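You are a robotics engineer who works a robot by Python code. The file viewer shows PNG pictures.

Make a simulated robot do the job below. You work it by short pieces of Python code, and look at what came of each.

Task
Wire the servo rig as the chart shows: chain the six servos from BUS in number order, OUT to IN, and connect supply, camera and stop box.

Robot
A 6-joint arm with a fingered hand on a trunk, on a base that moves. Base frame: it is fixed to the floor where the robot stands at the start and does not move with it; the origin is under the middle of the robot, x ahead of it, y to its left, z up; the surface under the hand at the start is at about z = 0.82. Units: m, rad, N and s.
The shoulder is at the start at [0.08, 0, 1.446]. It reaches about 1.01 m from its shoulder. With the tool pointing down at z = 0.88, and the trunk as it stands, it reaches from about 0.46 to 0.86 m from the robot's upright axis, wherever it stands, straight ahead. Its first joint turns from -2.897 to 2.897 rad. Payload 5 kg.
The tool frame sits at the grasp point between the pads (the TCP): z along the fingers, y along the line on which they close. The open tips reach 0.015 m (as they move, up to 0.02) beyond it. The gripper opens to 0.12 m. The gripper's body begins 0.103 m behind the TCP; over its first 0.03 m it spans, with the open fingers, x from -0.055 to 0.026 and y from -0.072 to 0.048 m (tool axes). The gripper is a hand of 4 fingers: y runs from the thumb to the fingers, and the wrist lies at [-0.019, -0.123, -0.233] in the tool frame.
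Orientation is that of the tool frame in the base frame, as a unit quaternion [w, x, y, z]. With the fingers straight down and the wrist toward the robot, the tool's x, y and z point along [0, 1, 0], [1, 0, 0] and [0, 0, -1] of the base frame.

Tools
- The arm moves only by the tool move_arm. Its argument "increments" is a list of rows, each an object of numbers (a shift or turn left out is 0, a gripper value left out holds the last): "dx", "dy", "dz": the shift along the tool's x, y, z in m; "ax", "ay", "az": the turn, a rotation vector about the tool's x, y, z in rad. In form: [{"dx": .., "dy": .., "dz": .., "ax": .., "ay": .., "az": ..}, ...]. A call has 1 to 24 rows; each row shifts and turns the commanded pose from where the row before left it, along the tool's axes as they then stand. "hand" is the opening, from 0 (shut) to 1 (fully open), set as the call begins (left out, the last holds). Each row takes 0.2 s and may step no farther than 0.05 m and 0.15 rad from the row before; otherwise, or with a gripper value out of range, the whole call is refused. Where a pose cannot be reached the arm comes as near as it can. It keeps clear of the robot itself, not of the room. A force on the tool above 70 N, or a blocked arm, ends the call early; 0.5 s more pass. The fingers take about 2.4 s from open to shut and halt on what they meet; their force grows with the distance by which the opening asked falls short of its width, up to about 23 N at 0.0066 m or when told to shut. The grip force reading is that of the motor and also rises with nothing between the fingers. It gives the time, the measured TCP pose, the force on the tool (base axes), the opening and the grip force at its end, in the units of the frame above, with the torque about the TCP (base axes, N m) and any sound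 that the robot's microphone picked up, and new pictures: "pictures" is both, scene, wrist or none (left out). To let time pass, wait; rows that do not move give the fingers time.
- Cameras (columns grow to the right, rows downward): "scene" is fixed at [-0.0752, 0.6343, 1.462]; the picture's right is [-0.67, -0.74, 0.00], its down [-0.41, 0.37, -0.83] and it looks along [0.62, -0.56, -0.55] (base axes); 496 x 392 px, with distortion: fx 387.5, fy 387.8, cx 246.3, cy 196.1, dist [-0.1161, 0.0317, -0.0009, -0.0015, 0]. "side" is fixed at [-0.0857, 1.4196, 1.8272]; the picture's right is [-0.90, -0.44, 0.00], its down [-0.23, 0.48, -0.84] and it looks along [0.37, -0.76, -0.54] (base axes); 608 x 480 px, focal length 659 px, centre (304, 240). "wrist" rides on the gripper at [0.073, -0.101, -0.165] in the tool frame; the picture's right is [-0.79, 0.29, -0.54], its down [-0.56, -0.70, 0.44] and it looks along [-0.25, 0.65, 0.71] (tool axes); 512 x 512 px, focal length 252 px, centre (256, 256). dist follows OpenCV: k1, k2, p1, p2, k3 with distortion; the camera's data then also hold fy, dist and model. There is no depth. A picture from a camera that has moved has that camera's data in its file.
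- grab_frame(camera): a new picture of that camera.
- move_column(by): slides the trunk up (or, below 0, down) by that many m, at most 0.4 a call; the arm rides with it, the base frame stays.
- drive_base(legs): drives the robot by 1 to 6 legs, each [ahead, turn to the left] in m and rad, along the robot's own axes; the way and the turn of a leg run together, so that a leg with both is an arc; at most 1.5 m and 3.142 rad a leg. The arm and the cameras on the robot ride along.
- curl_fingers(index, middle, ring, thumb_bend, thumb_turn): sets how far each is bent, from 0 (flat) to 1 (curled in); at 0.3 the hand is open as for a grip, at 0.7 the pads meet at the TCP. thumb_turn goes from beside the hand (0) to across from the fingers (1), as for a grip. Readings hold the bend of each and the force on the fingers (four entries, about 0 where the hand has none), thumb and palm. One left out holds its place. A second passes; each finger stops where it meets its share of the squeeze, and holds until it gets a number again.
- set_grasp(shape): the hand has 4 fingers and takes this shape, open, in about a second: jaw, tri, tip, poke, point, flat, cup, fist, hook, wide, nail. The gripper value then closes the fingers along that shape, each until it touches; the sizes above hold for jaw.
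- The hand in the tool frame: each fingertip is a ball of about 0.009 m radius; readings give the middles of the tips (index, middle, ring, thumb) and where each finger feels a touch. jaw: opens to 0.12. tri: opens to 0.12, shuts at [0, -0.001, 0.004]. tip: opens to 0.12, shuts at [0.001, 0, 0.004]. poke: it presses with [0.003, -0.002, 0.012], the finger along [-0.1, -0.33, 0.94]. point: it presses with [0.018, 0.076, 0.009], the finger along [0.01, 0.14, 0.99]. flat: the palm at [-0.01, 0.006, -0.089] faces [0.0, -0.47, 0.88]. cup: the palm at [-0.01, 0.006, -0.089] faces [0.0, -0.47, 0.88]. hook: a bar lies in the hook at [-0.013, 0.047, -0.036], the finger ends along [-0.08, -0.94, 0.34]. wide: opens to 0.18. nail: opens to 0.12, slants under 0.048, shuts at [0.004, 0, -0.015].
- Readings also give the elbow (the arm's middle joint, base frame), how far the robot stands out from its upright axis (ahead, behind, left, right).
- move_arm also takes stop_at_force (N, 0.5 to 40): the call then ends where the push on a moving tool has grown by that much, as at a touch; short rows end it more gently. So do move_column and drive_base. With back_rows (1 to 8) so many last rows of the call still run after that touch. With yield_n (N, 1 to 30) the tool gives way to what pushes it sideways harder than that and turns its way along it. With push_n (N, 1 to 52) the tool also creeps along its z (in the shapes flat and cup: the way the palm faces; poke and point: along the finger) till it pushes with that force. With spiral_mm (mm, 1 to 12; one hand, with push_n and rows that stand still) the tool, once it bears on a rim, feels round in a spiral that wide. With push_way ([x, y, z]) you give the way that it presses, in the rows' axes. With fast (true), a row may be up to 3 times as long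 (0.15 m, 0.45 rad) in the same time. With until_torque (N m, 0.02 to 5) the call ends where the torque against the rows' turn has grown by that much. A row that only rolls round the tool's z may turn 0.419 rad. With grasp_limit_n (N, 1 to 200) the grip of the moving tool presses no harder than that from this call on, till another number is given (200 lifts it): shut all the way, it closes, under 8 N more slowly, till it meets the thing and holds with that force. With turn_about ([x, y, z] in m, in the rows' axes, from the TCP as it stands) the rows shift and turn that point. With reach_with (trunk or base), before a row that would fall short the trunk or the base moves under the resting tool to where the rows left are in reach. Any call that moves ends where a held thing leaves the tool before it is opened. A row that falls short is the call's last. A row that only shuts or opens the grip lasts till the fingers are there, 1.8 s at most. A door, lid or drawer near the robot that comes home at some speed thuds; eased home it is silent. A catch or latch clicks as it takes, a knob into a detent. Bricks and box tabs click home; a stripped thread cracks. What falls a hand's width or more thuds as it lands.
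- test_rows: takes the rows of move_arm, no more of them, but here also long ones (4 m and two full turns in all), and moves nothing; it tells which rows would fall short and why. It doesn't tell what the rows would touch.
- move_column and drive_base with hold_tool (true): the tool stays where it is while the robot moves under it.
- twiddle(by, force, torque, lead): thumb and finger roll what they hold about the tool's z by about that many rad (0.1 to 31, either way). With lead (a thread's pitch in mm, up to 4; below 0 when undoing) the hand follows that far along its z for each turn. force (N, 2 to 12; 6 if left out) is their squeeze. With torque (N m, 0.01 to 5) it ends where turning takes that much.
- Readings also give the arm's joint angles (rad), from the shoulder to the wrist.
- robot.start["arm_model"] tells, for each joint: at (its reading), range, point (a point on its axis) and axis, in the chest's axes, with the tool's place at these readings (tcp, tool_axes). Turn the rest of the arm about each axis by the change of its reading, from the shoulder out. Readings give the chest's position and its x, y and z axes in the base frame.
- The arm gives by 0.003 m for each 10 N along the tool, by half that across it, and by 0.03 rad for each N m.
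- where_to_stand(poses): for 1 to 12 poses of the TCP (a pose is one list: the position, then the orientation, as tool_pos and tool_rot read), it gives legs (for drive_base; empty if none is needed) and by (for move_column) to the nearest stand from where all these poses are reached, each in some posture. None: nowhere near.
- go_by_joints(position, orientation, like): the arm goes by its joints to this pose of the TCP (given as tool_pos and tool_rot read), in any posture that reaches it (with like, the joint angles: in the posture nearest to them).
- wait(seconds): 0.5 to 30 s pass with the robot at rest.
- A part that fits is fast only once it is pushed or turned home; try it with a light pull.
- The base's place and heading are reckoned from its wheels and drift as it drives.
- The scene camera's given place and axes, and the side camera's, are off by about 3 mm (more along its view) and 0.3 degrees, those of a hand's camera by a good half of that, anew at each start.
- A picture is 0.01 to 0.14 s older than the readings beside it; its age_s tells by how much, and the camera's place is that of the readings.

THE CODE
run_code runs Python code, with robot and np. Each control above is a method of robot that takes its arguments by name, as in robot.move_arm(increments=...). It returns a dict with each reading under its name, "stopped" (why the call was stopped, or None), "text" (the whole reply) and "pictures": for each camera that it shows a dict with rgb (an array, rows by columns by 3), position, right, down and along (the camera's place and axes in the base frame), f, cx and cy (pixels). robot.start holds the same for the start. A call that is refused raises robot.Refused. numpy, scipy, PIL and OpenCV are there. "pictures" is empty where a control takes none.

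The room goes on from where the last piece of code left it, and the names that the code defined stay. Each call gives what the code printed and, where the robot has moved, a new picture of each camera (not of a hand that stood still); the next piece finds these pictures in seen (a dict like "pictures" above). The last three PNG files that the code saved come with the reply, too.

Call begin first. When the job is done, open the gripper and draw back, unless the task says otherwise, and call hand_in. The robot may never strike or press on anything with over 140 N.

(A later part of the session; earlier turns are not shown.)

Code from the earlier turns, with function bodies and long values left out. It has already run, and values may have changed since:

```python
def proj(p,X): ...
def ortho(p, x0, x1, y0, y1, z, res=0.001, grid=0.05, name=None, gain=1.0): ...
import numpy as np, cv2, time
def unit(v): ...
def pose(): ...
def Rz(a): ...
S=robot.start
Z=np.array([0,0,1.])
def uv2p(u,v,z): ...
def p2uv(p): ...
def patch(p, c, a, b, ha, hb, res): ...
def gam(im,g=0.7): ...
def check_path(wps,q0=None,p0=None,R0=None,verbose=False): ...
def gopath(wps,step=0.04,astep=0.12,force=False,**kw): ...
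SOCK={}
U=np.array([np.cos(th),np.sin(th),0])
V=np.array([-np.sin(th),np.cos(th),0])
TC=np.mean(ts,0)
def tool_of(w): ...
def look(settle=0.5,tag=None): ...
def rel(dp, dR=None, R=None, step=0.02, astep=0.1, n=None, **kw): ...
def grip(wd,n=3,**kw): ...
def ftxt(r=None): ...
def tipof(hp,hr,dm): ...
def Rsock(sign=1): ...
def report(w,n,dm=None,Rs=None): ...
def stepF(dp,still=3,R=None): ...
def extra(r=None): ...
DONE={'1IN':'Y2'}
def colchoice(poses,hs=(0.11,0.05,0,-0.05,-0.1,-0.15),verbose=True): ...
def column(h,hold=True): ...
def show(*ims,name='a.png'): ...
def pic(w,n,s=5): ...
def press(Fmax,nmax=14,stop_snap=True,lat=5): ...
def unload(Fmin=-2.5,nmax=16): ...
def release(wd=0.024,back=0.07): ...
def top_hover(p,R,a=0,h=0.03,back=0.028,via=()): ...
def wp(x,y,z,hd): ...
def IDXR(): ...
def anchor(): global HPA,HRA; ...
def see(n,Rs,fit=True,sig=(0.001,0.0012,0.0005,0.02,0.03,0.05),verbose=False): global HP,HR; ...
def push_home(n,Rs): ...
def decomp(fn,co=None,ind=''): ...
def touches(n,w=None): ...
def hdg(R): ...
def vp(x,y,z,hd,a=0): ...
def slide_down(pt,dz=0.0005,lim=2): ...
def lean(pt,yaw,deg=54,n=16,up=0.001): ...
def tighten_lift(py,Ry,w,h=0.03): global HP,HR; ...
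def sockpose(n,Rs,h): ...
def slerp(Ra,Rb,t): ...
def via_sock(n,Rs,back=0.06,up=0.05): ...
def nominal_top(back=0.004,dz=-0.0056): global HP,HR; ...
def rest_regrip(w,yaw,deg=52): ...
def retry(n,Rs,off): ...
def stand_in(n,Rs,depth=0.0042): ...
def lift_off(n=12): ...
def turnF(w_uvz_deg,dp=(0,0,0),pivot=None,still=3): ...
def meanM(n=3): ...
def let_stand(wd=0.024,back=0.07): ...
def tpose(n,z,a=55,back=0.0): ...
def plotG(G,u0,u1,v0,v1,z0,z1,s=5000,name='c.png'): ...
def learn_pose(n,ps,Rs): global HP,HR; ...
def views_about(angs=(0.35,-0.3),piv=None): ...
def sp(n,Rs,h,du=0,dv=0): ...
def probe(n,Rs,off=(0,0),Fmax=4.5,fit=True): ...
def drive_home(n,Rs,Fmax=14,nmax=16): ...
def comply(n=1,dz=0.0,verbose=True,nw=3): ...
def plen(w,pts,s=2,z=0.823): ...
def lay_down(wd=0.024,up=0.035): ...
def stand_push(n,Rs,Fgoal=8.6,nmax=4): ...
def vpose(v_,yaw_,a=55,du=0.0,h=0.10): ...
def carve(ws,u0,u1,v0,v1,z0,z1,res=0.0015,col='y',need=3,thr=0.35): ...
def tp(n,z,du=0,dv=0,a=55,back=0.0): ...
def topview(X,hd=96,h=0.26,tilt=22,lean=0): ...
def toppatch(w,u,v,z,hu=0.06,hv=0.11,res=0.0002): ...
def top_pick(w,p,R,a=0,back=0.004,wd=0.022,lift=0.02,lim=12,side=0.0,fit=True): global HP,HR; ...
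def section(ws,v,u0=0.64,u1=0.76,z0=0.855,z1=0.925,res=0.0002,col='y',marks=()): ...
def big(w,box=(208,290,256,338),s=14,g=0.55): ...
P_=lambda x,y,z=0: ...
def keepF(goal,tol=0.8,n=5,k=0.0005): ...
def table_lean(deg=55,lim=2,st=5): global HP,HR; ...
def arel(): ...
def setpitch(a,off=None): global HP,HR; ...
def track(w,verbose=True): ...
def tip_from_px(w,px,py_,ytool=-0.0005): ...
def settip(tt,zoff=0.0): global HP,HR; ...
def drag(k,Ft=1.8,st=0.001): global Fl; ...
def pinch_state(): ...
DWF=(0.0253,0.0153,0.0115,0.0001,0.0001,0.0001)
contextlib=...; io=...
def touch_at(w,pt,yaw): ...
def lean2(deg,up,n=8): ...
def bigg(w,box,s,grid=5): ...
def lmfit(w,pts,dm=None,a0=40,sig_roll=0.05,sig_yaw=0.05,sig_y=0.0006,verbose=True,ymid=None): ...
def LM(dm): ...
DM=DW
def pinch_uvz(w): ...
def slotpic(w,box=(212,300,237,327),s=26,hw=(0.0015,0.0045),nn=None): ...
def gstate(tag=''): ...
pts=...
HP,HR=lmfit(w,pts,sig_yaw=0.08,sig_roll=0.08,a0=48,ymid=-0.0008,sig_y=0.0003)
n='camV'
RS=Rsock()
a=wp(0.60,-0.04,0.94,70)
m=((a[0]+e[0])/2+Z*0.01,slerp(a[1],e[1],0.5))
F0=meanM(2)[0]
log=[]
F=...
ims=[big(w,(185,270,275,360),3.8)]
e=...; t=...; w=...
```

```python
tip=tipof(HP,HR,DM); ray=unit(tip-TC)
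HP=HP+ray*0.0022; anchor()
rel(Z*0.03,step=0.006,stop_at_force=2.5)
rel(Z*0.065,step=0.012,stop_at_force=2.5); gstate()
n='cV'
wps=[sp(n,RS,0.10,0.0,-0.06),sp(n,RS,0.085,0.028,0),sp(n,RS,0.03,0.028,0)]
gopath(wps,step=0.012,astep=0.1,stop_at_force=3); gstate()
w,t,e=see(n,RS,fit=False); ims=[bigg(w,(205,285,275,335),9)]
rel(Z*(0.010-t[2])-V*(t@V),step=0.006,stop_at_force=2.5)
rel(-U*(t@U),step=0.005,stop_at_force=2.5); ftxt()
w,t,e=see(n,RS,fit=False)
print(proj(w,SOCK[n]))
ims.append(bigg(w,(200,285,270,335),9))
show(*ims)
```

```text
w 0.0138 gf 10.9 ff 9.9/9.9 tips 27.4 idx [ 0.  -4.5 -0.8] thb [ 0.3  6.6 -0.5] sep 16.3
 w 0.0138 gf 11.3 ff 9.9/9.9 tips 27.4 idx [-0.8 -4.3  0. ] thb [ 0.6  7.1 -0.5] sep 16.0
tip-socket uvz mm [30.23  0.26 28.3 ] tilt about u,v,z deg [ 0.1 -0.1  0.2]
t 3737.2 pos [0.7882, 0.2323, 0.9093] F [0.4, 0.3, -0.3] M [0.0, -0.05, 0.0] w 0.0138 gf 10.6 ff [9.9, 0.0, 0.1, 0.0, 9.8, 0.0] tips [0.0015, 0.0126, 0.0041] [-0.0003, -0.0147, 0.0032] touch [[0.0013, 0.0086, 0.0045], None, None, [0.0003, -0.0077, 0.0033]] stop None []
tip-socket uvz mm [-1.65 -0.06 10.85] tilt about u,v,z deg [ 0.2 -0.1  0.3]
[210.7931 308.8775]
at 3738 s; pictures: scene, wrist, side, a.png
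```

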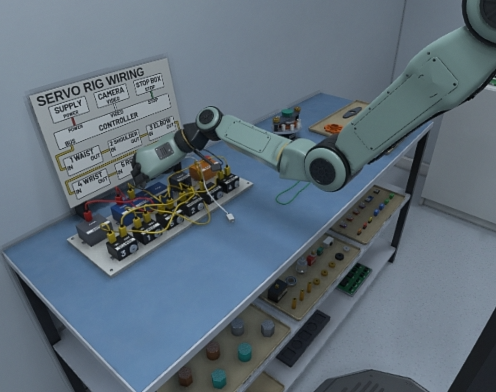

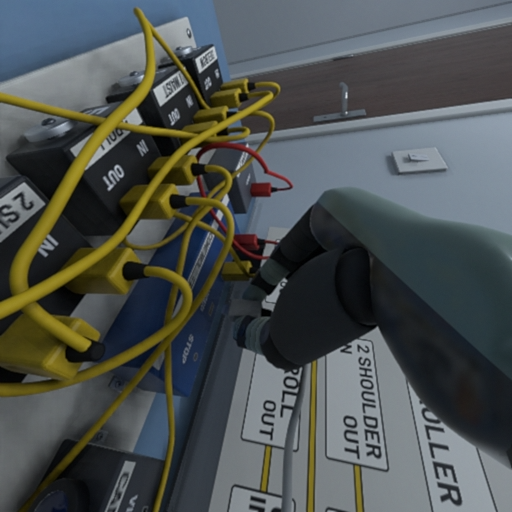

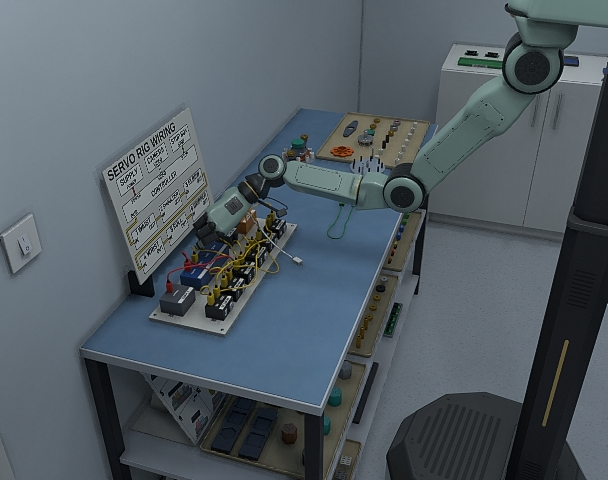

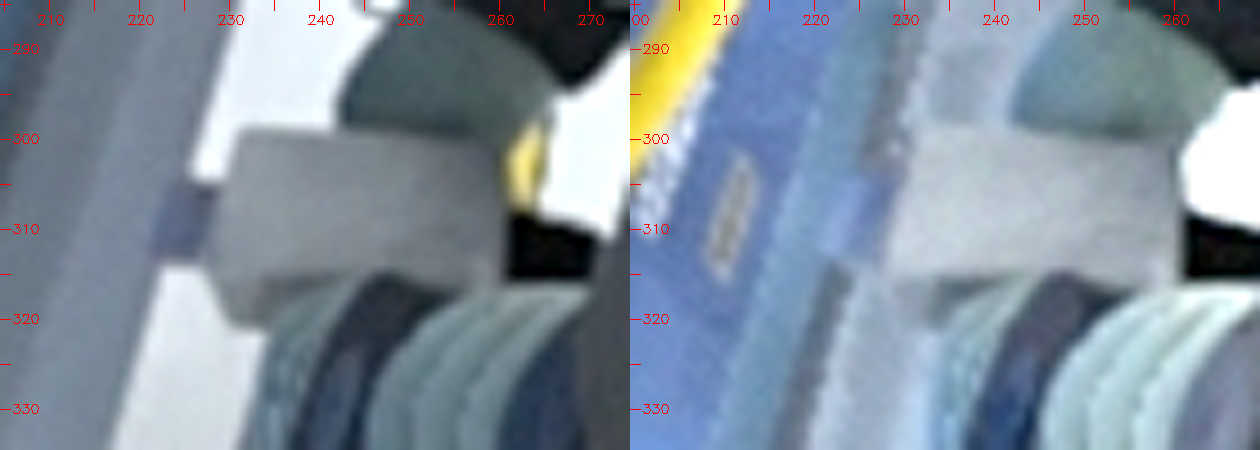

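```python
p,R=tool_of(w); HP=HP+R.T@U*0.0008; anchor()
t,e=report(w,n,Rs=RS)
rel(np.array([-t[0],-t[1],0.0025-t[2]]),step=0.003)
w,t,e=see(n,RS,fit=False); ims=[slotpic(w,box=(210,296,235,323),s=13)]
if np.hypot(t[0],t[1])>0.0005:
    stepF(np.array([-t[0],-t[1],0]))
F0=meanM(2)[0]; print('F0',F0.round(1))
log=[]
for i in range(7):
    F=stepF((0,0,-0.0008)); log.append('%s/%.1f'%(F.round(1).tolist(),S['tool_pos'][2]*1000%100))
    if F[2]-F0[2]>1.8: break
print(log); gstate()
w,t,e=see(n,RS,fit=False); ims.append(slotpic(w,box=(210,296,235,323),s=13))
show(*ims)
```

```text
tip-socket uvz mm [-0.85 -0.06 10.85] tilt about u,v,z deg [ 0.2 -0.1  0.3]
tip-socket uvz mm [0.99 0.97 3.58] tilt about u,v,z deg [ 0.2 -0.1  0.2]
F0 [ 0.   0.2 -0.1]
['[0.1, -0.1, 0.5]/1.0', '[-0.1, 0.2, -0.0]/98.8', '[-0.0, 0.2, 0.3]/97.7', '[-0.4, -0.2, 0.4]/97.6', '[0.1, -0.4, 1.1]/97.0', '[0.1, -0.7, 2.7]/96.8']
 w 0.0138 gf 10.6 ff 10.0/10.0 tips 27.4 idx [-1.  -4.7 -0.6] thb [ 1.   6.5 -0.3] sep 16.1
tip-socket uvz mm [ 0.38  0.21 -1.43] tilt about u,v,z deg [ 0.2 -0.1  0.2]
at 3747 s; pictures: scene, wrist, side, a.png
```

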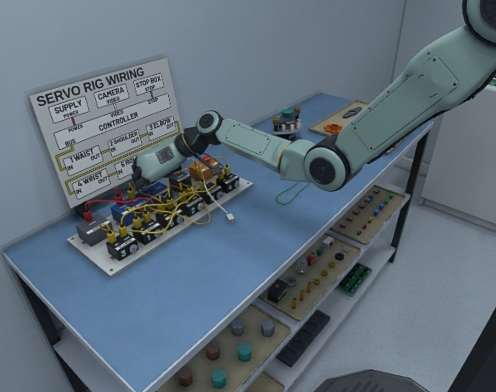

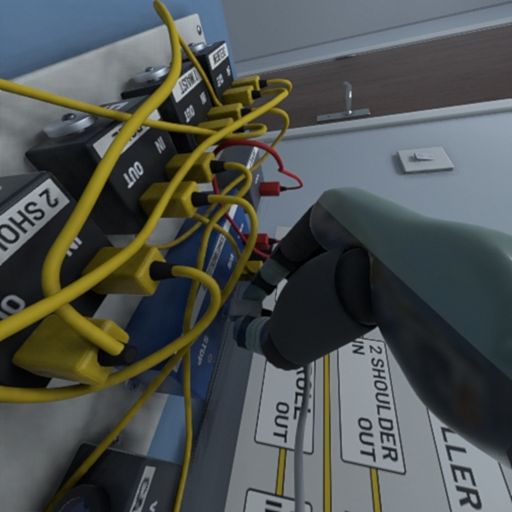

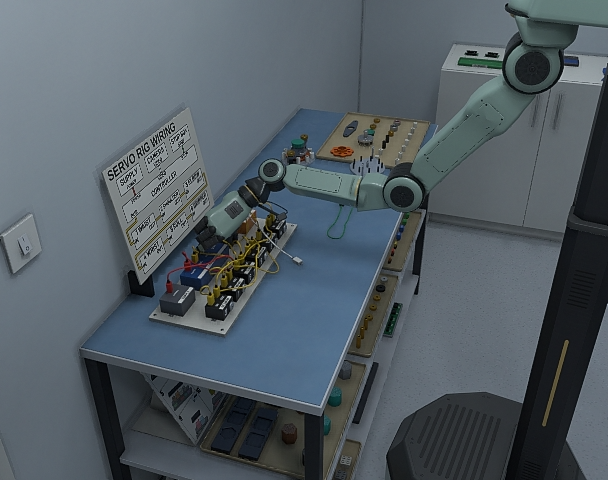

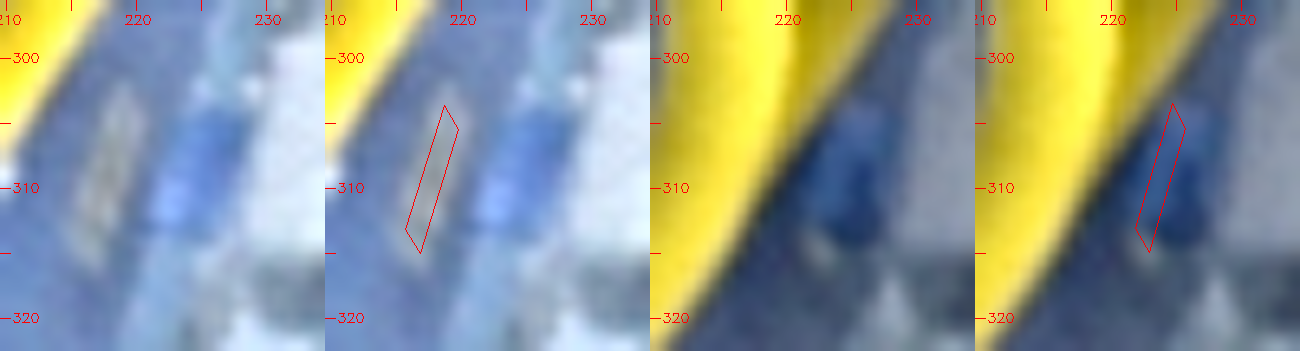

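```python
ims=[bigg(w,(212,290,272,330),10)]
for k in range(4):
    F,sn=comply(1,-0.0007); print('z %.1f'%(S['tool_pos'][2]*1000%100))
    if sn or F[2]>6.5: break
gstate()
w,t,e=see(n,RS,fit=False); ims.append(bigg(w,(212,290,272,330),10))
show(*ims)
```

```text
F [ 0.2 -0.2  2.7] M [0.029 0.033 0.024] turn [0.3 0.6 1. ] -> [0.1 0.5 2.1] []
z 95.7
F [0.2 0.5 2.5] M [ 0.013  0.028 -0.004] turn [ 0.   0.3 -0. ] -> [1.  0.4 4. ] []
z 95.4
F [0.7 0.3 4.1] M [ 0.033  0.009 -0.013] turn [ 0.6  0.  -0.1] -> [1.  0.3 5.6] []
z 96.3
F [0.7 0.6 5.8] M [ 0.028  0.02  -0.007] turn [ 0.3  0.  -0. ] -> [1.  0.  5.7] []
z 96.0
 w 0.0138 gf 11.4 ff 10.1/10.0 tips 27.9 idx [-0.7 -5.  -0.7] thb [1.3 6.8 1.7] sep 15.9
tip-socket uvz mm [ 0.36 -0.39 -1.98] tilt about u,v,z deg [1.4 0.5 0.8]
at 3758 s; pictures: scene, wrist, side, a.png
```

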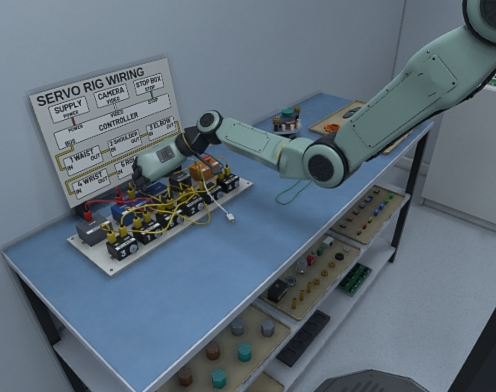

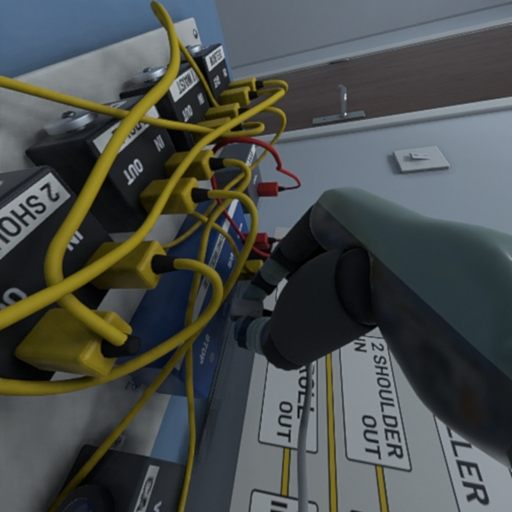

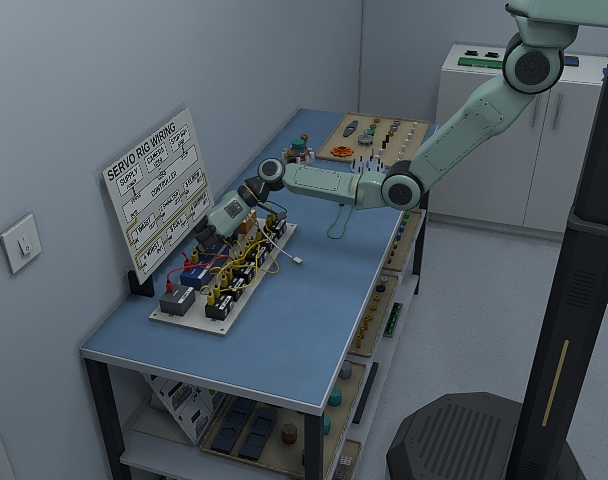

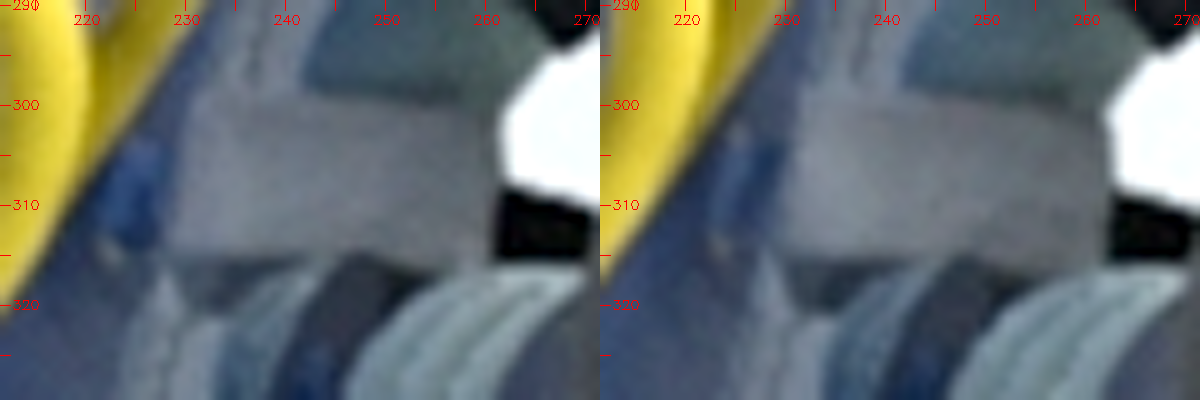

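```python
for i in range(6):
    F=stepF((0,0,0.0007))
    if F[2]<3.0: break
print('start',F.round(1),'z %.1f'%(S['tool_pos'][2]*1000%100))
def nudge(d,k):
    for i in range(k):
        F=stepF(d); print((p2uv(np.array(d))*1000).round(1),F.round(1),(p2uv(np.array(S['tool_pos']))*1000).round(1))
    return F
nudge(U*0.0007,2); nudge(-U*0.0007,4); nudge(U*0.0007,2)
nudge(V*0.0007,2); nudge(-V*0.0007,4); F=nudge(V*0.0007,2)
w,t,e=see(n,RS,fit=False); gstate()
show(bigg(w,(212,290,272,330),10),slotpic(w,box=(212,296,237,323),s=13))
```

```text
start [-0.1  0.4  1.5] z 96.6
[0.7 0.  0. ] [0.1 0.7 1.4] [814.8 127.7 897.3]
[0.7 0.  0. ] [-0.3  0.4  0.5] [816.  125.5 896.2]
[-0.7  0.  -0. ] [-0.4  0.4  1.7] [815.9 125.7 895.8]
[-0.7  0.  -0. ] [0.9 0.4 2.2] [814.4 126.9 896.8]
[-0.7  0.  -0. ] [1.3 0.3 2.8] [814.3 126.9 896.8]
[-0.7  0.  -0. ] [1.2 0.8 1.9] [813.6 126.5 897.1]
[0.7 0.  0. ] [1.1 1.  1.4] [813.7 126.6 897.2]
[0.7 0.  0. ] [1.1 0.4 1.2] [813.8 126.5 897.2]
[0.  0.7 0. ] [ 0.7 -0.1  2.1] [814.7 127.6 896.4]
[0.  0.7 0. ] [ 1.1 -0.9  1.6] [814.3 127.6 896.1]
[ 0.  -0.7 -0. ] [0.8 0.1 0.8] [813.8 127.4 896.3]
[ 0.  -0.7 -0. ] [0.4 0.  0.8] [813.9 127.4 896.3]
[ 0.  -0.7 -0. ] [0.2 0.9 0.6] [814.5 127.6 896.6]
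[ 0.  -0.7 -0. ] [0.3 1.6 1.2] [815.8 125.  897. ]
[0.  0.7 0. ] [0.6 1.2 0.9] [815.8 125.2 897. ]
[0.  0.7 0. ] [-0.3  0.1  0.3] [815. 125. 896.]
tip-socket uvz mm [ 0.33 -0.64 -1.23] tilt about u,v,z deg [1.2 0.6 0.8]
 w 0.0138 gf 10.9 ff 9.9/10.0 tips 27.3 idx [-0.4 -4.2 -0.1] thb [0.2 7.1 0.5] sep 16.0
at 3777 s; pictures: scene, wrist, side, a.png
```

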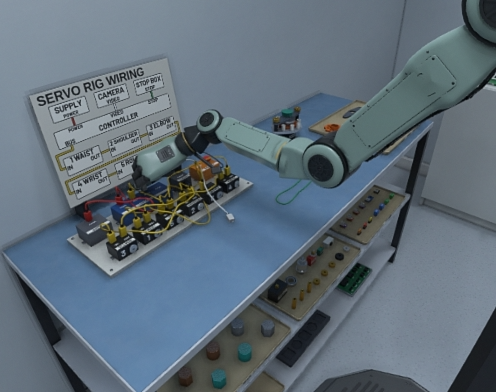

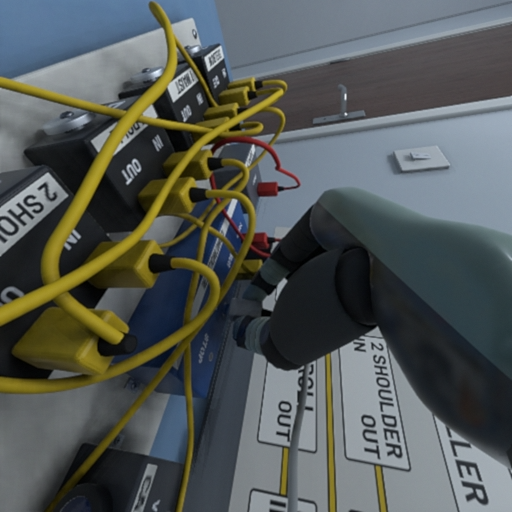

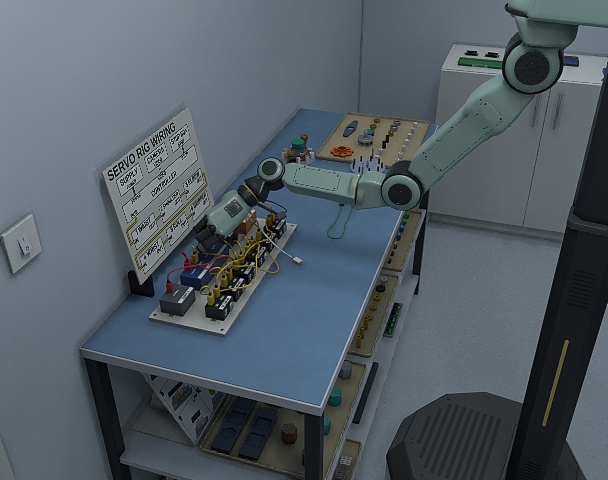

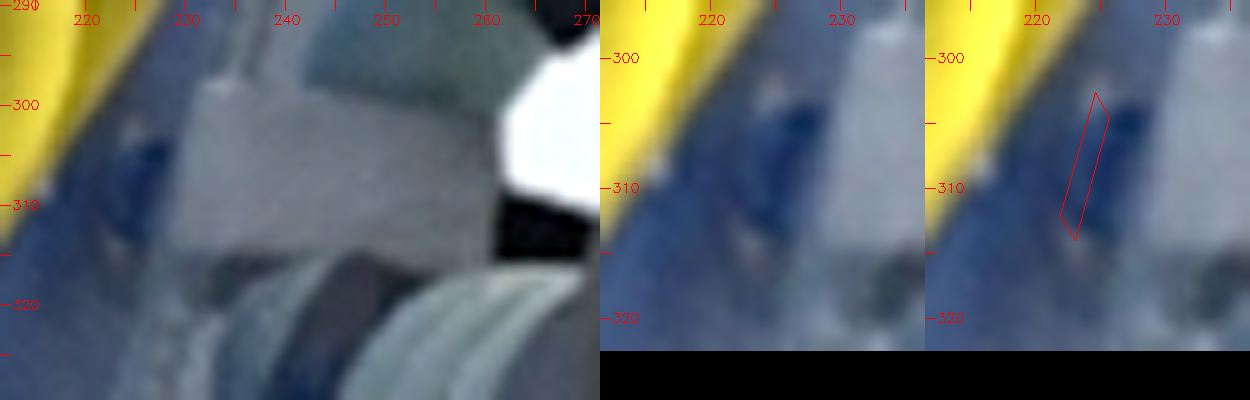

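```python
p,R=tool_of(w); o=proj(w,SOCK[n]); dz_=proj(w,SOCK[n]+U*(-0.0056)+V*0.0078+Z*0.031)-proj(w,SOCK[n]+U*(-0.0056)+V*0.0078+Z*0.006); print('upright edge slope',np.degrees(np.arctan2(dz_[1],dz_[0])), proj(w,SOCK[n]+U*(-0.0056)+V*0.0078+Z*0.031),proj(w,SOCK[n]+U*(-0.0056)+V*0.0078+Z*0.0056))
piv=R.T@(SOCK[n]-Z*0.001-p)
for i in range(3):
    F=turnF([0,-1.6,0],-Z*0.0004,pivot=piv); print(F.round(1))
ims=[]
for k in range(5):
    F=stepF(-Z*0.0008+np.clip((U*F[0]+V*F[1])*0.00012,-0.0003,0.0003)); print(F.round(1),'z %.1f'%(S['tool_pos'][2]*1000%100),extra())
    if extra() or F[2]>8: break
gstate()
w,t,e=see(n,RS,fit=False)
show(bigg(w,(212,290,272,330),12))
```

```text
upright edge slope 0.9737786939842533 [260.1114 297.121 ] [230.4124 296.6162]
[0.9 0.6 1.7]
[ 0.6 -0.1  2.5]
[ 1.2 -0.   2.5]
[ 1.  -0.1  4.5] z 96.3 []
[1.5 1.2 4.4] z 96.2 []
[0.6 1.2 6.3] z 95.3 []
[0.6 0.7 6.2] z 95.3 []
[0.9 0.7 6.9] z 94.6 []
 w 0.0138 gf 11.2 ff 10.5/9.6 tips 27.7 idx [-1.3 -4.2  0.6] thb [1.7 6.1 0.5] sep 17.1
tip-socket uvz mm [ 0.56  0.35 -3.08] tilt about u,v,z deg [ 1.5 -4.1  0.8]
at 3786 s; pictures: scene, wrist, side, a.png
```

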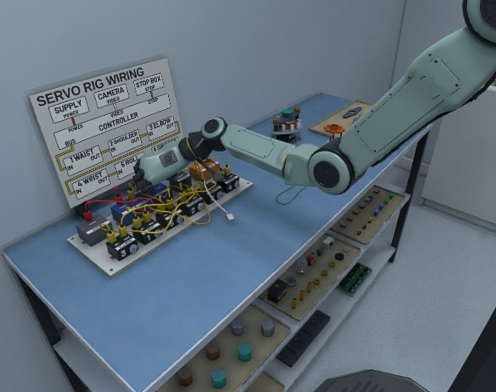

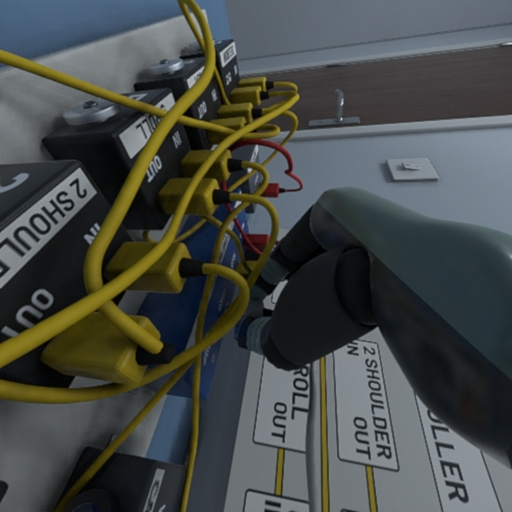

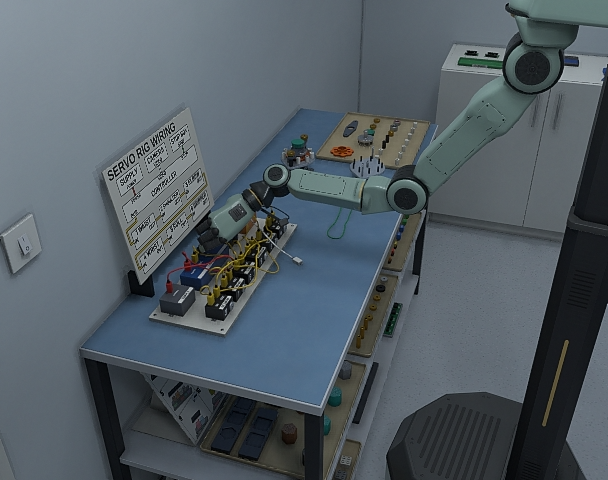

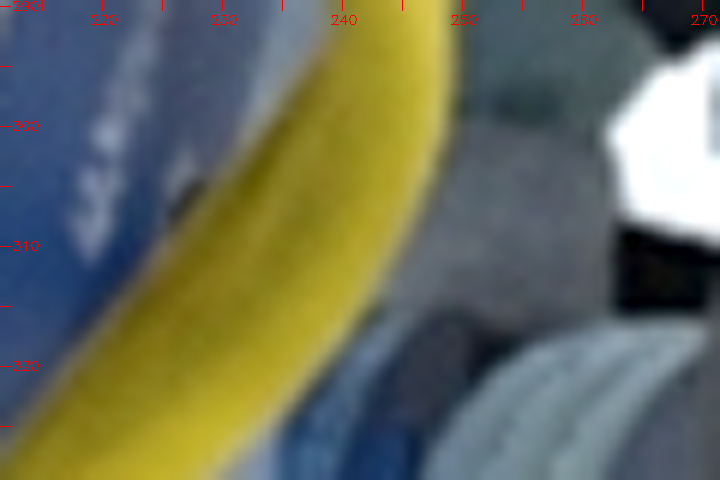

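```python
for i in range(3):
    F=stepF(-U*0.0006); print(F.round(1),'z %.1f'%(S['tool_pos'][2]*1000%100),extra())
    if extra(): break
if not extra():
  for k in range(6):
    F=stepF(-Z*0.0008+np.clip((V*F[1])*0.00012,-0.0003,0.0003)); print(F.round(1),np.round(S['moment'],2),'z %.1f'%(S['tool_pos'][2]*1000%100),extra())
    if extra() or F[2]>10.5: break
gstate()
w,t,e=see(n,RS,fit=False)
show(bigg(w,(212,290,272,330),12))
```

```text
[0.9 0.8 7.4] z 94.5 []
[1.  0.9 7.7] z 94.5 []
[0.7 1.  7.4] z 94.0 []
[1.2 0.6 7.2] [ 0.08 -0.05  0.02] z 94.0 []
[0.7 0.6 7.7] [ 0.05 -0.04  0.  ] z 93.8 []
[0.6 0.4 8.3] [0.04 0.01 0.  ] z 92.5 []
[0.  1.2 9. ] [ 0.12 -0.04  0.03] z 92.3 []
[0.1 0.5 9.9] [ 0.11 -0.02  0.04] z 91.7 []
[ 0.1 -0.  10.2] [ 0.07 -0.03  0.01] z 91.3 []
 w 0.0138 gf 11.3 ff 10.7/9.9 tips 28.4 idx [-1.7 -6.4  0.2] thb [-0.1  5.6  1.5] sep 16.3
no rigfix
tip-socket uvz mm [-1.4   1.72 -5.92] tilt about u,v,z deg [ 1.6 -4.3  0.9]
at 3794 s; pictures: scene, wrist, side, a.png
```

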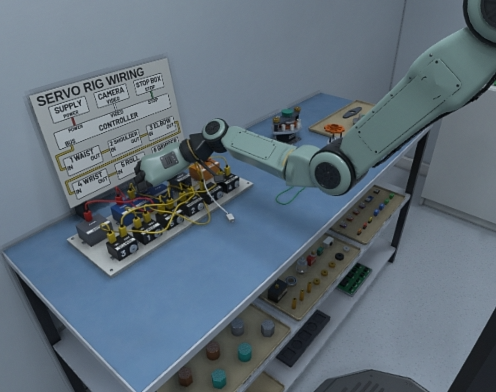

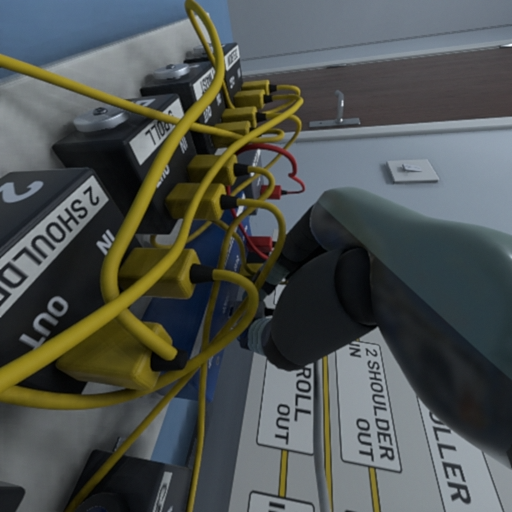

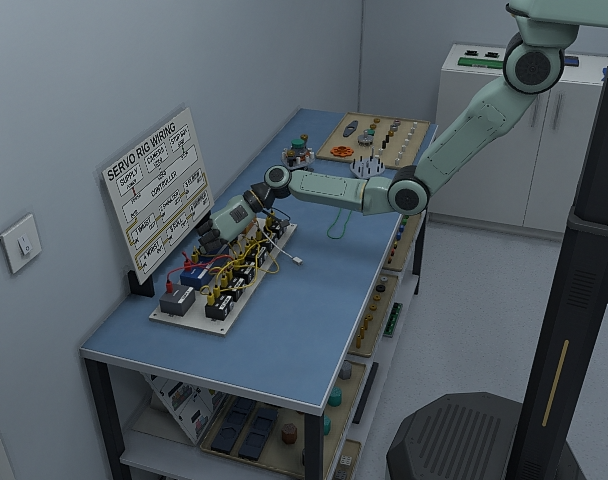

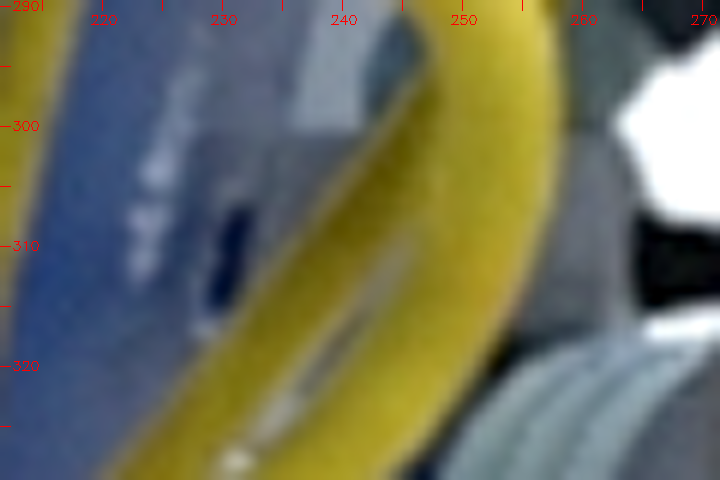

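```python
p,R=tool_of(w); piv=R.T@(SOCK[n]-Z*0.002-p)
for k in range(6):
    Fm,M=meanM(2)
    a=[np.clip(M[0]*30,-2,2),np.clip(M[1]*20,-1,1),np.clip(M[2]*40,-1.5,1.5)]
    F=turnF(a,-Z*0.0006+np.clip((U*Fm[0]+V*Fm[1])*0.00012,-0.0003,0.0003),pivot=piv)
    print(M.round(2),np.round(a,1),F.round(1),'z %.1f'%(S['tool_pos'][2]*1000%100),extra())
    if extra() or F[2]>13: break
gstate()
w,t,e=see(n,RS,fit=False)
show(bigg(w,(212,290,272,330),12))
```

```text
[0.03 0.02 0.02] [1.  0.4 0.8] [-0.1  1.2 10.3] z 90.4 []
[ 0.04  0.02 -0.01] [ 1.1  0.5 -0.6] [0.4 1.2 9.8] z 90.2 []
[0.01 0.04 0.  ] [0.4 0.8 0.1] [ 0.7  0.7 10.6] z 90.5 []
[0.03 0.02 0.01] [0.9 0.4 0.4] [ 0.9 -0.1  9.5] z 88.7 []
[ 0.02  0.03 -0.02] [ 0.6  0.6 -0.8] [ 0.9 -0.1  7.4] z 88.5 ['heard: snap']
 w 0.0140 gf 10.8 ff 10.6/10.1 tips 28.4 idx [-0.9 -5.3  0.2] thb [-0.4  6.9 -0.1] sep 16.6
no rigfix
tip-socket uvz mm [-0.87  2.59 -8.82] tilt about u,v,z deg [ 5.5 -1.7  0.8]
at 3805 s; pictures: scene, wrist, side, a.png
```

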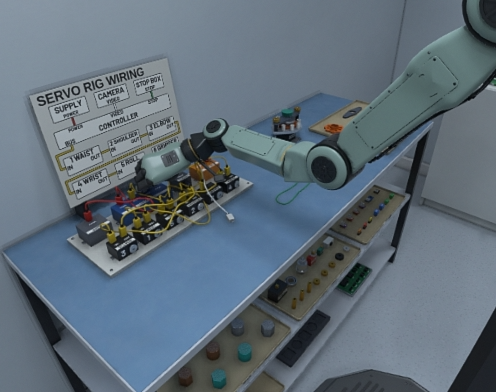

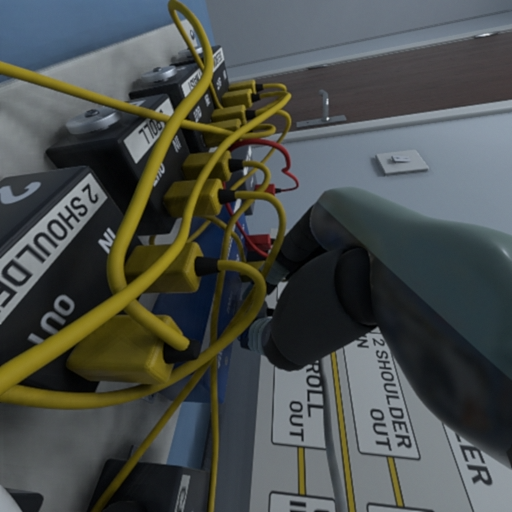

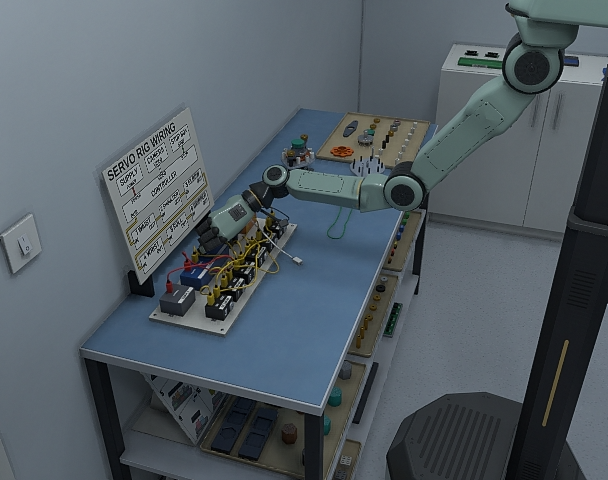

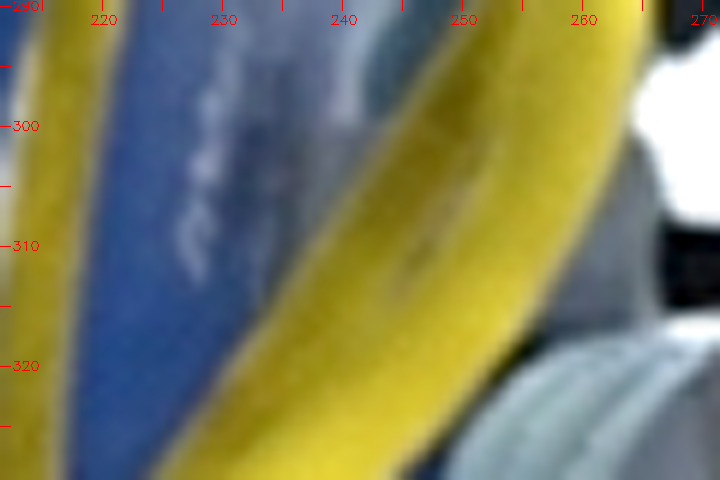

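```python
F,_=press(10,nmax=2,stop_snap=False)
F=unload(Fmin=-1.8); print(F); gstate()
if F[2]<-1.8:
    DONE['cV']=True
    release(wd=0.022); ftxt()
    r=rel(Z*0.06,step=0.015,stop_at_force=3); ftxt()
w=look()
show(w['rgb'],big(w,(120,220,260,360),4))
```

```text
press 8.4/85.8 8.3/85.4 F [0.4 0.4 8.3]
pull 7.6/85.5 6.1/85.7 4.6/85.9 5.0/85.9 3.3/86.1 2.0/86.3 1.2/88.4 -0.4/88.8 -3.1/90.0 F [-0.2 -0.3 -3.1]
[-0.2217 -0.3036 -3.08  ]
 w 0.0139 gf 10.9 ff 10.2/10.3 tips 28.7 idx [ 0.  -5.   0.6] thb [0.1 7.8 0.7] sep 16.0
t 3821.9 pos [0.7387, 0.2171, 0.946] F [0.1, 0.3, -0.4] M [-0.02, 0.01, 0.0] w 0.0203 gf 0.0 ff [0.0, 0.0, 0.0, 0.0, 0.1, 0.0] tips [0.0013, 0.0191, 0.0049] [0.0004, -0.0211, 0.0038] touch None stop None []
t 3824.7 pos [0.74, 0.2177, 1.0058] F [0.1, 0.0, 0.1] M [0.01, -0.02, 0.0] w 0.0203 gf 0.1 ff [0.0, 0.0, 0.0, 0.1, 0.0, 0.0] tips [0.0013, 0.0191, 0.0049] [0.0004, -0.0211, 0.0038] touch None stop None []
at 3825 s; pictures: scene, wrist, side, a.png
```

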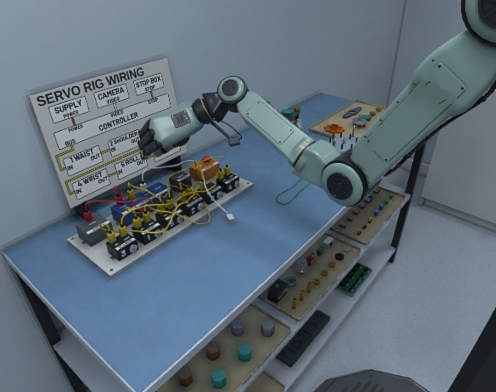

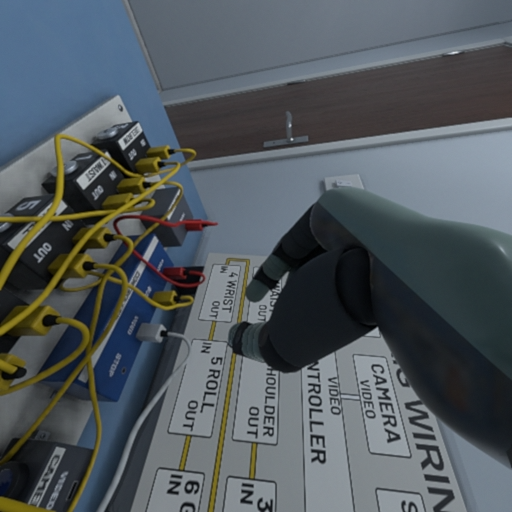

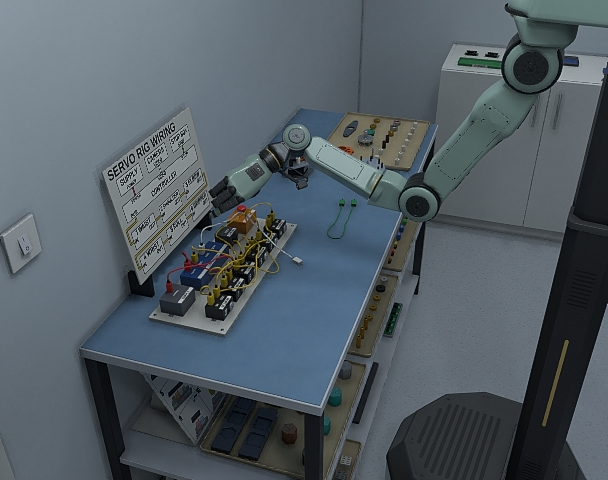

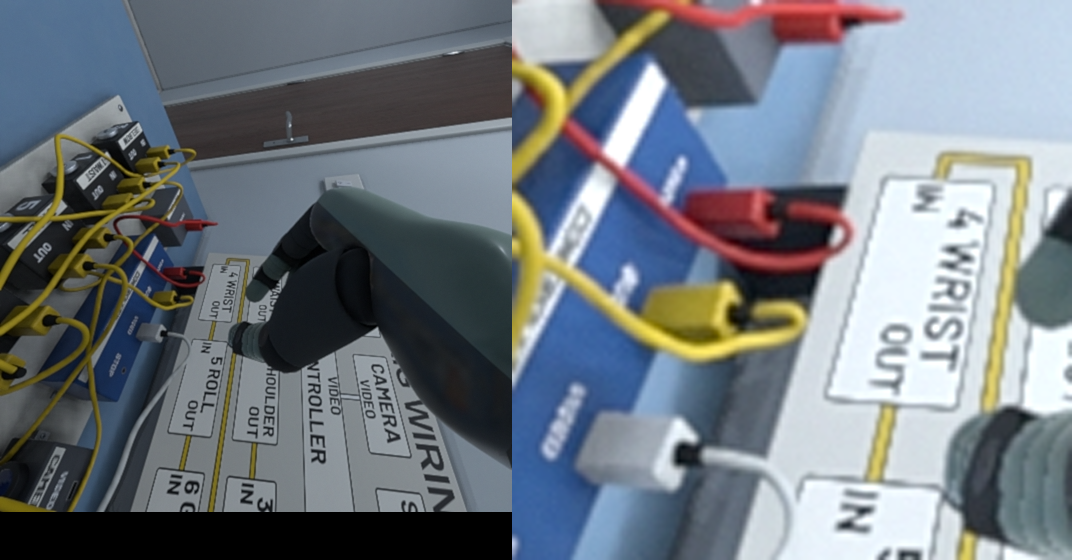

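```python
WS1=w
p,R=pose()
column(-0.10)
t1=topview(uv2p(0.75,-0.005,0.87),hd=96,h=0.33)
t1=(t1[0]-V*0.03,t1[1])
mid=((p+t1[0])/2+Z*0.05-U*0.02,slerp(R,t1[1],0.5))
print(t1[0],check_path([mid,t1]))
gopath([mid,t1],step=0.03,astep=0.12)
w=look(); WTOP=w
im=gam(patch(w,uv2p(0.71,0.02,0.8703),U,V,0.17,0.17,0.00033))
show(im)
```

```text
[ 0.7874 -0.0058  1.0092] (8.899731696858316e-08, np.float64(0.15723677234717615), np.float64(1.0009544745467451), array([ 0.0408,  0.9977,  0.    ,  1.0378,  0.0384, -1.7763, -0.1327]))
at 3832 s; pictures: scene, wrist, side, a.png
```

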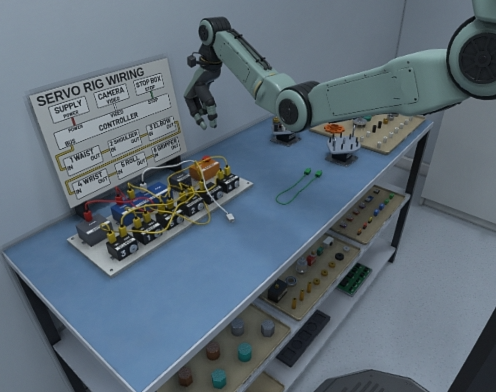

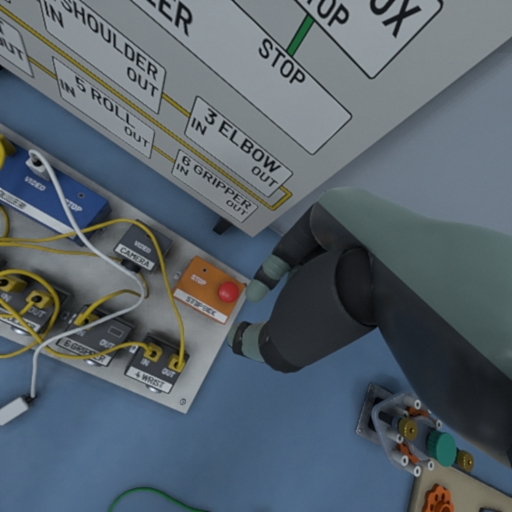

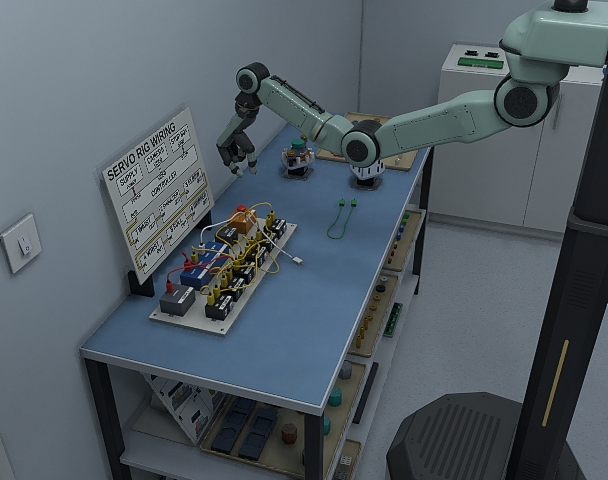

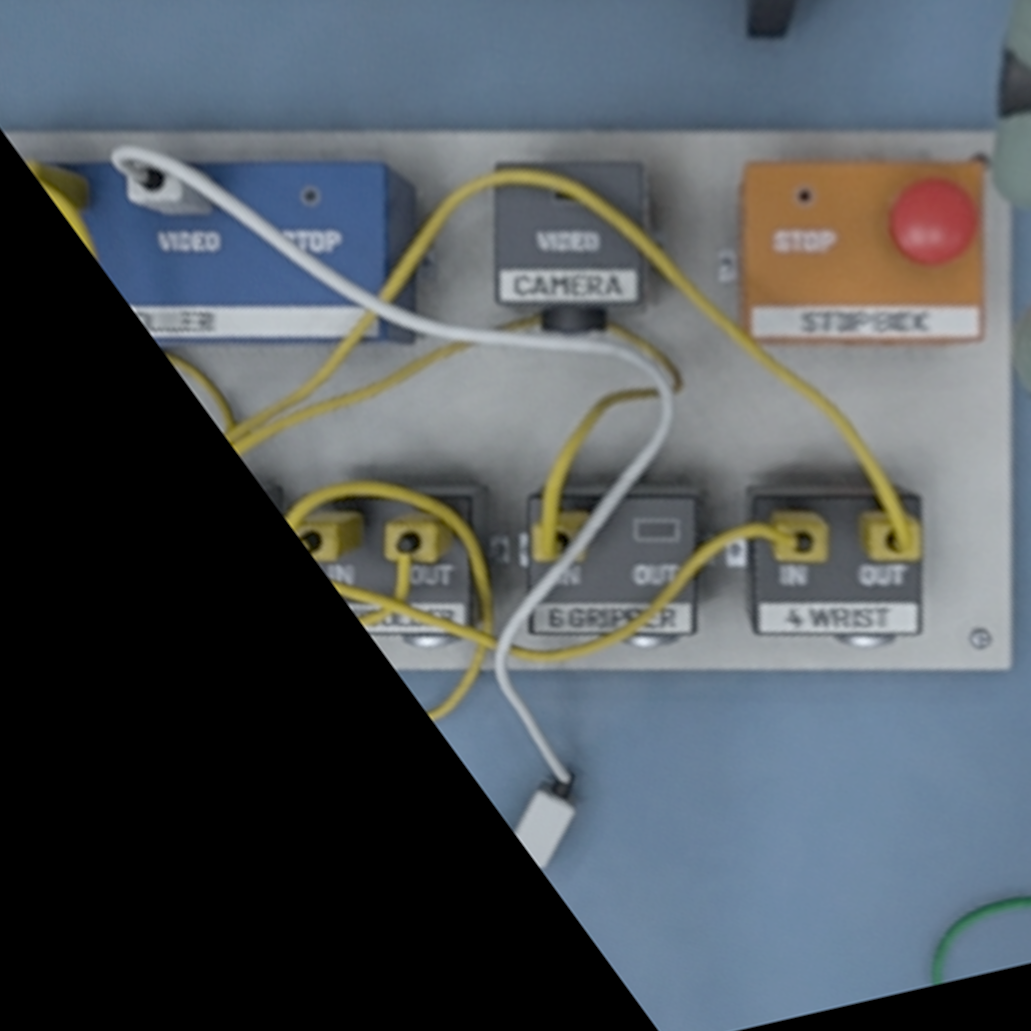

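```python
t2=topview(np.array([0.56,-0.09,0.83]),hd=96,h=0.33)
t2=(t2[0]+np.array([0.03,-0.05,0.0]),t2[1])
p,R=pose()
gopath([(p-U*0.08,R)],step=0.03)
column(0.0)
print(t2[0],check_path([t2]))
gopath([t2],step=0.03)
w=look(); WTOP2=w
ortho(w,0.42,0.72,-0.33,0.20,0.827,0.00045,name='b.png',gain=1.3)
for hd,x,y in [(109,0.6,-0.256),(150,0.63,-0.2),(190,0.60,-0.08),(225,0.55,0.05),(255,0.54,0.19),(245,0.54,0.19)]:
    b=io.StringIO()
    with contextlib.redirect_stdout(b): colchoice([vp(x,y,0.84,hd)],hs=(0.11,0.08,0.05,0.02,-0.02))
    print(hd,x,y,b.getvalue().replace('\n',' | '))
```

```text
[ 0.6293 -0.2093  0.9692] (1.7748014143710138e-09, np.float64(0.07357608194771292), np.float64(1.1203222734995584), array([ 0.4173,  0.562 ,  0.    ,  1.4527,  0.1325, -1.7848, -0.4788]))
109 0.6 -0.256 0.11 [0.56] | 0.08 [0.65] | 0.05 [0.63] | 0.02 [0.63] | -0.02 [0.63] | 
150 0.63 -0.2 0.11 [-0.48] | 0.08 [0.07] | 0.05 [0.34] | 0.02 [0.5] | -0.02 [0.4] | 
190 0.6 -0.08 0.11 [-0.43] | 0.08 [0.11] | 0.05 [0.33] | 0.02 [0.23] | -0.02 [0.11] | 
225 0.55 0.05 0.11 [0.09] | 0.08 [0.23] | 0.05 [0.11] | 0.02 [0.02] | -0.02 [-0.78] | 
255 0.54 0.19 0.11 [-0.72] | 0.08 [-0.3] | 0.05 [0.19] | 0.02 [0.05] | -0.02 [-0.55] | 
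245 0.54 0.19 0.11 [-0.54] | 0.08 [-0.05] | 0.05 [0.19] | 0.02 [0.07] | -0.02 [-0.4] |
at 3838 s; pictures: scene, wrist, side, b.png
```

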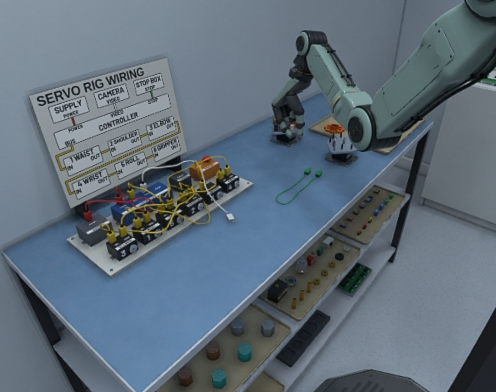

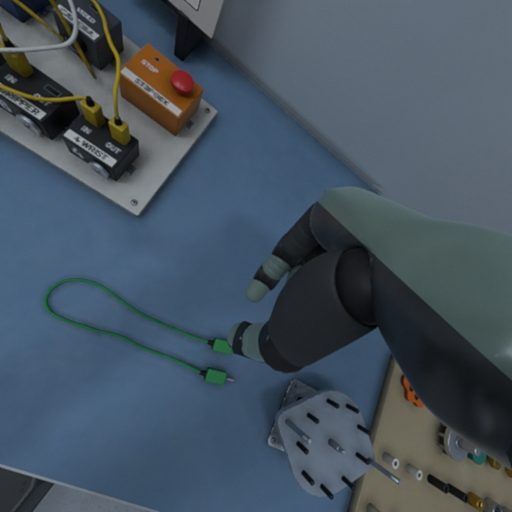

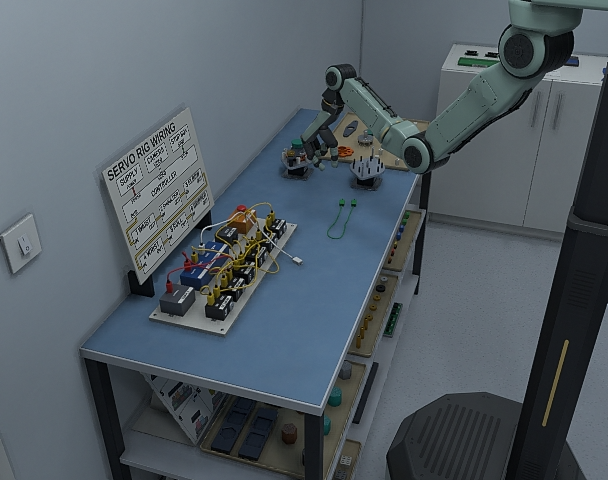

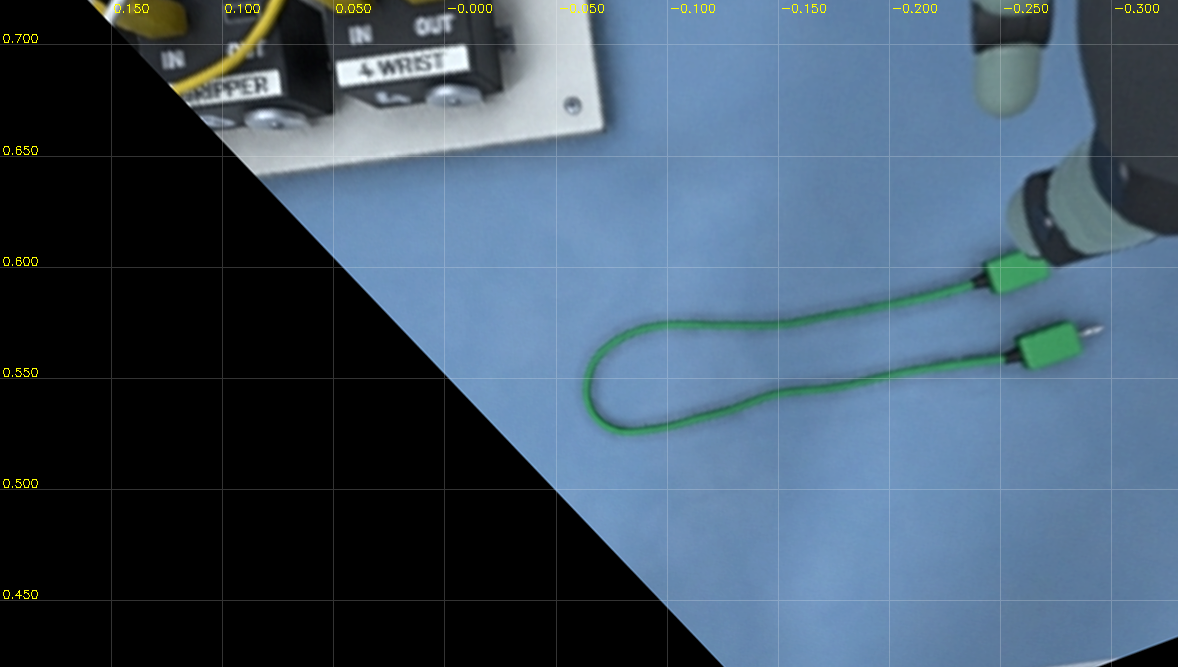

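```python
DG=(0.0253,0.0153,0.0115,0.012,0.003,0.003)
COL='g'; DM=DWF
column(0.05)
grip(0.020,2)
Rf=Rz(np.radians(108.5)); pg=np.array([0.599,-0.256,0.8267])
w,p1,R1,im=top_hover(pg,Rf,via=[vp(0.60,-0.24,0.93,105)],back=0.012,h=0.04)
show(im,w['rgb'])
```

```text
plug [ 0.5994 -0.2568  0.8267] [109.1  -0.    0. ] moved 0.9 cost 33
at 3843 s; pictures: scene, wrist, side, a.png
```

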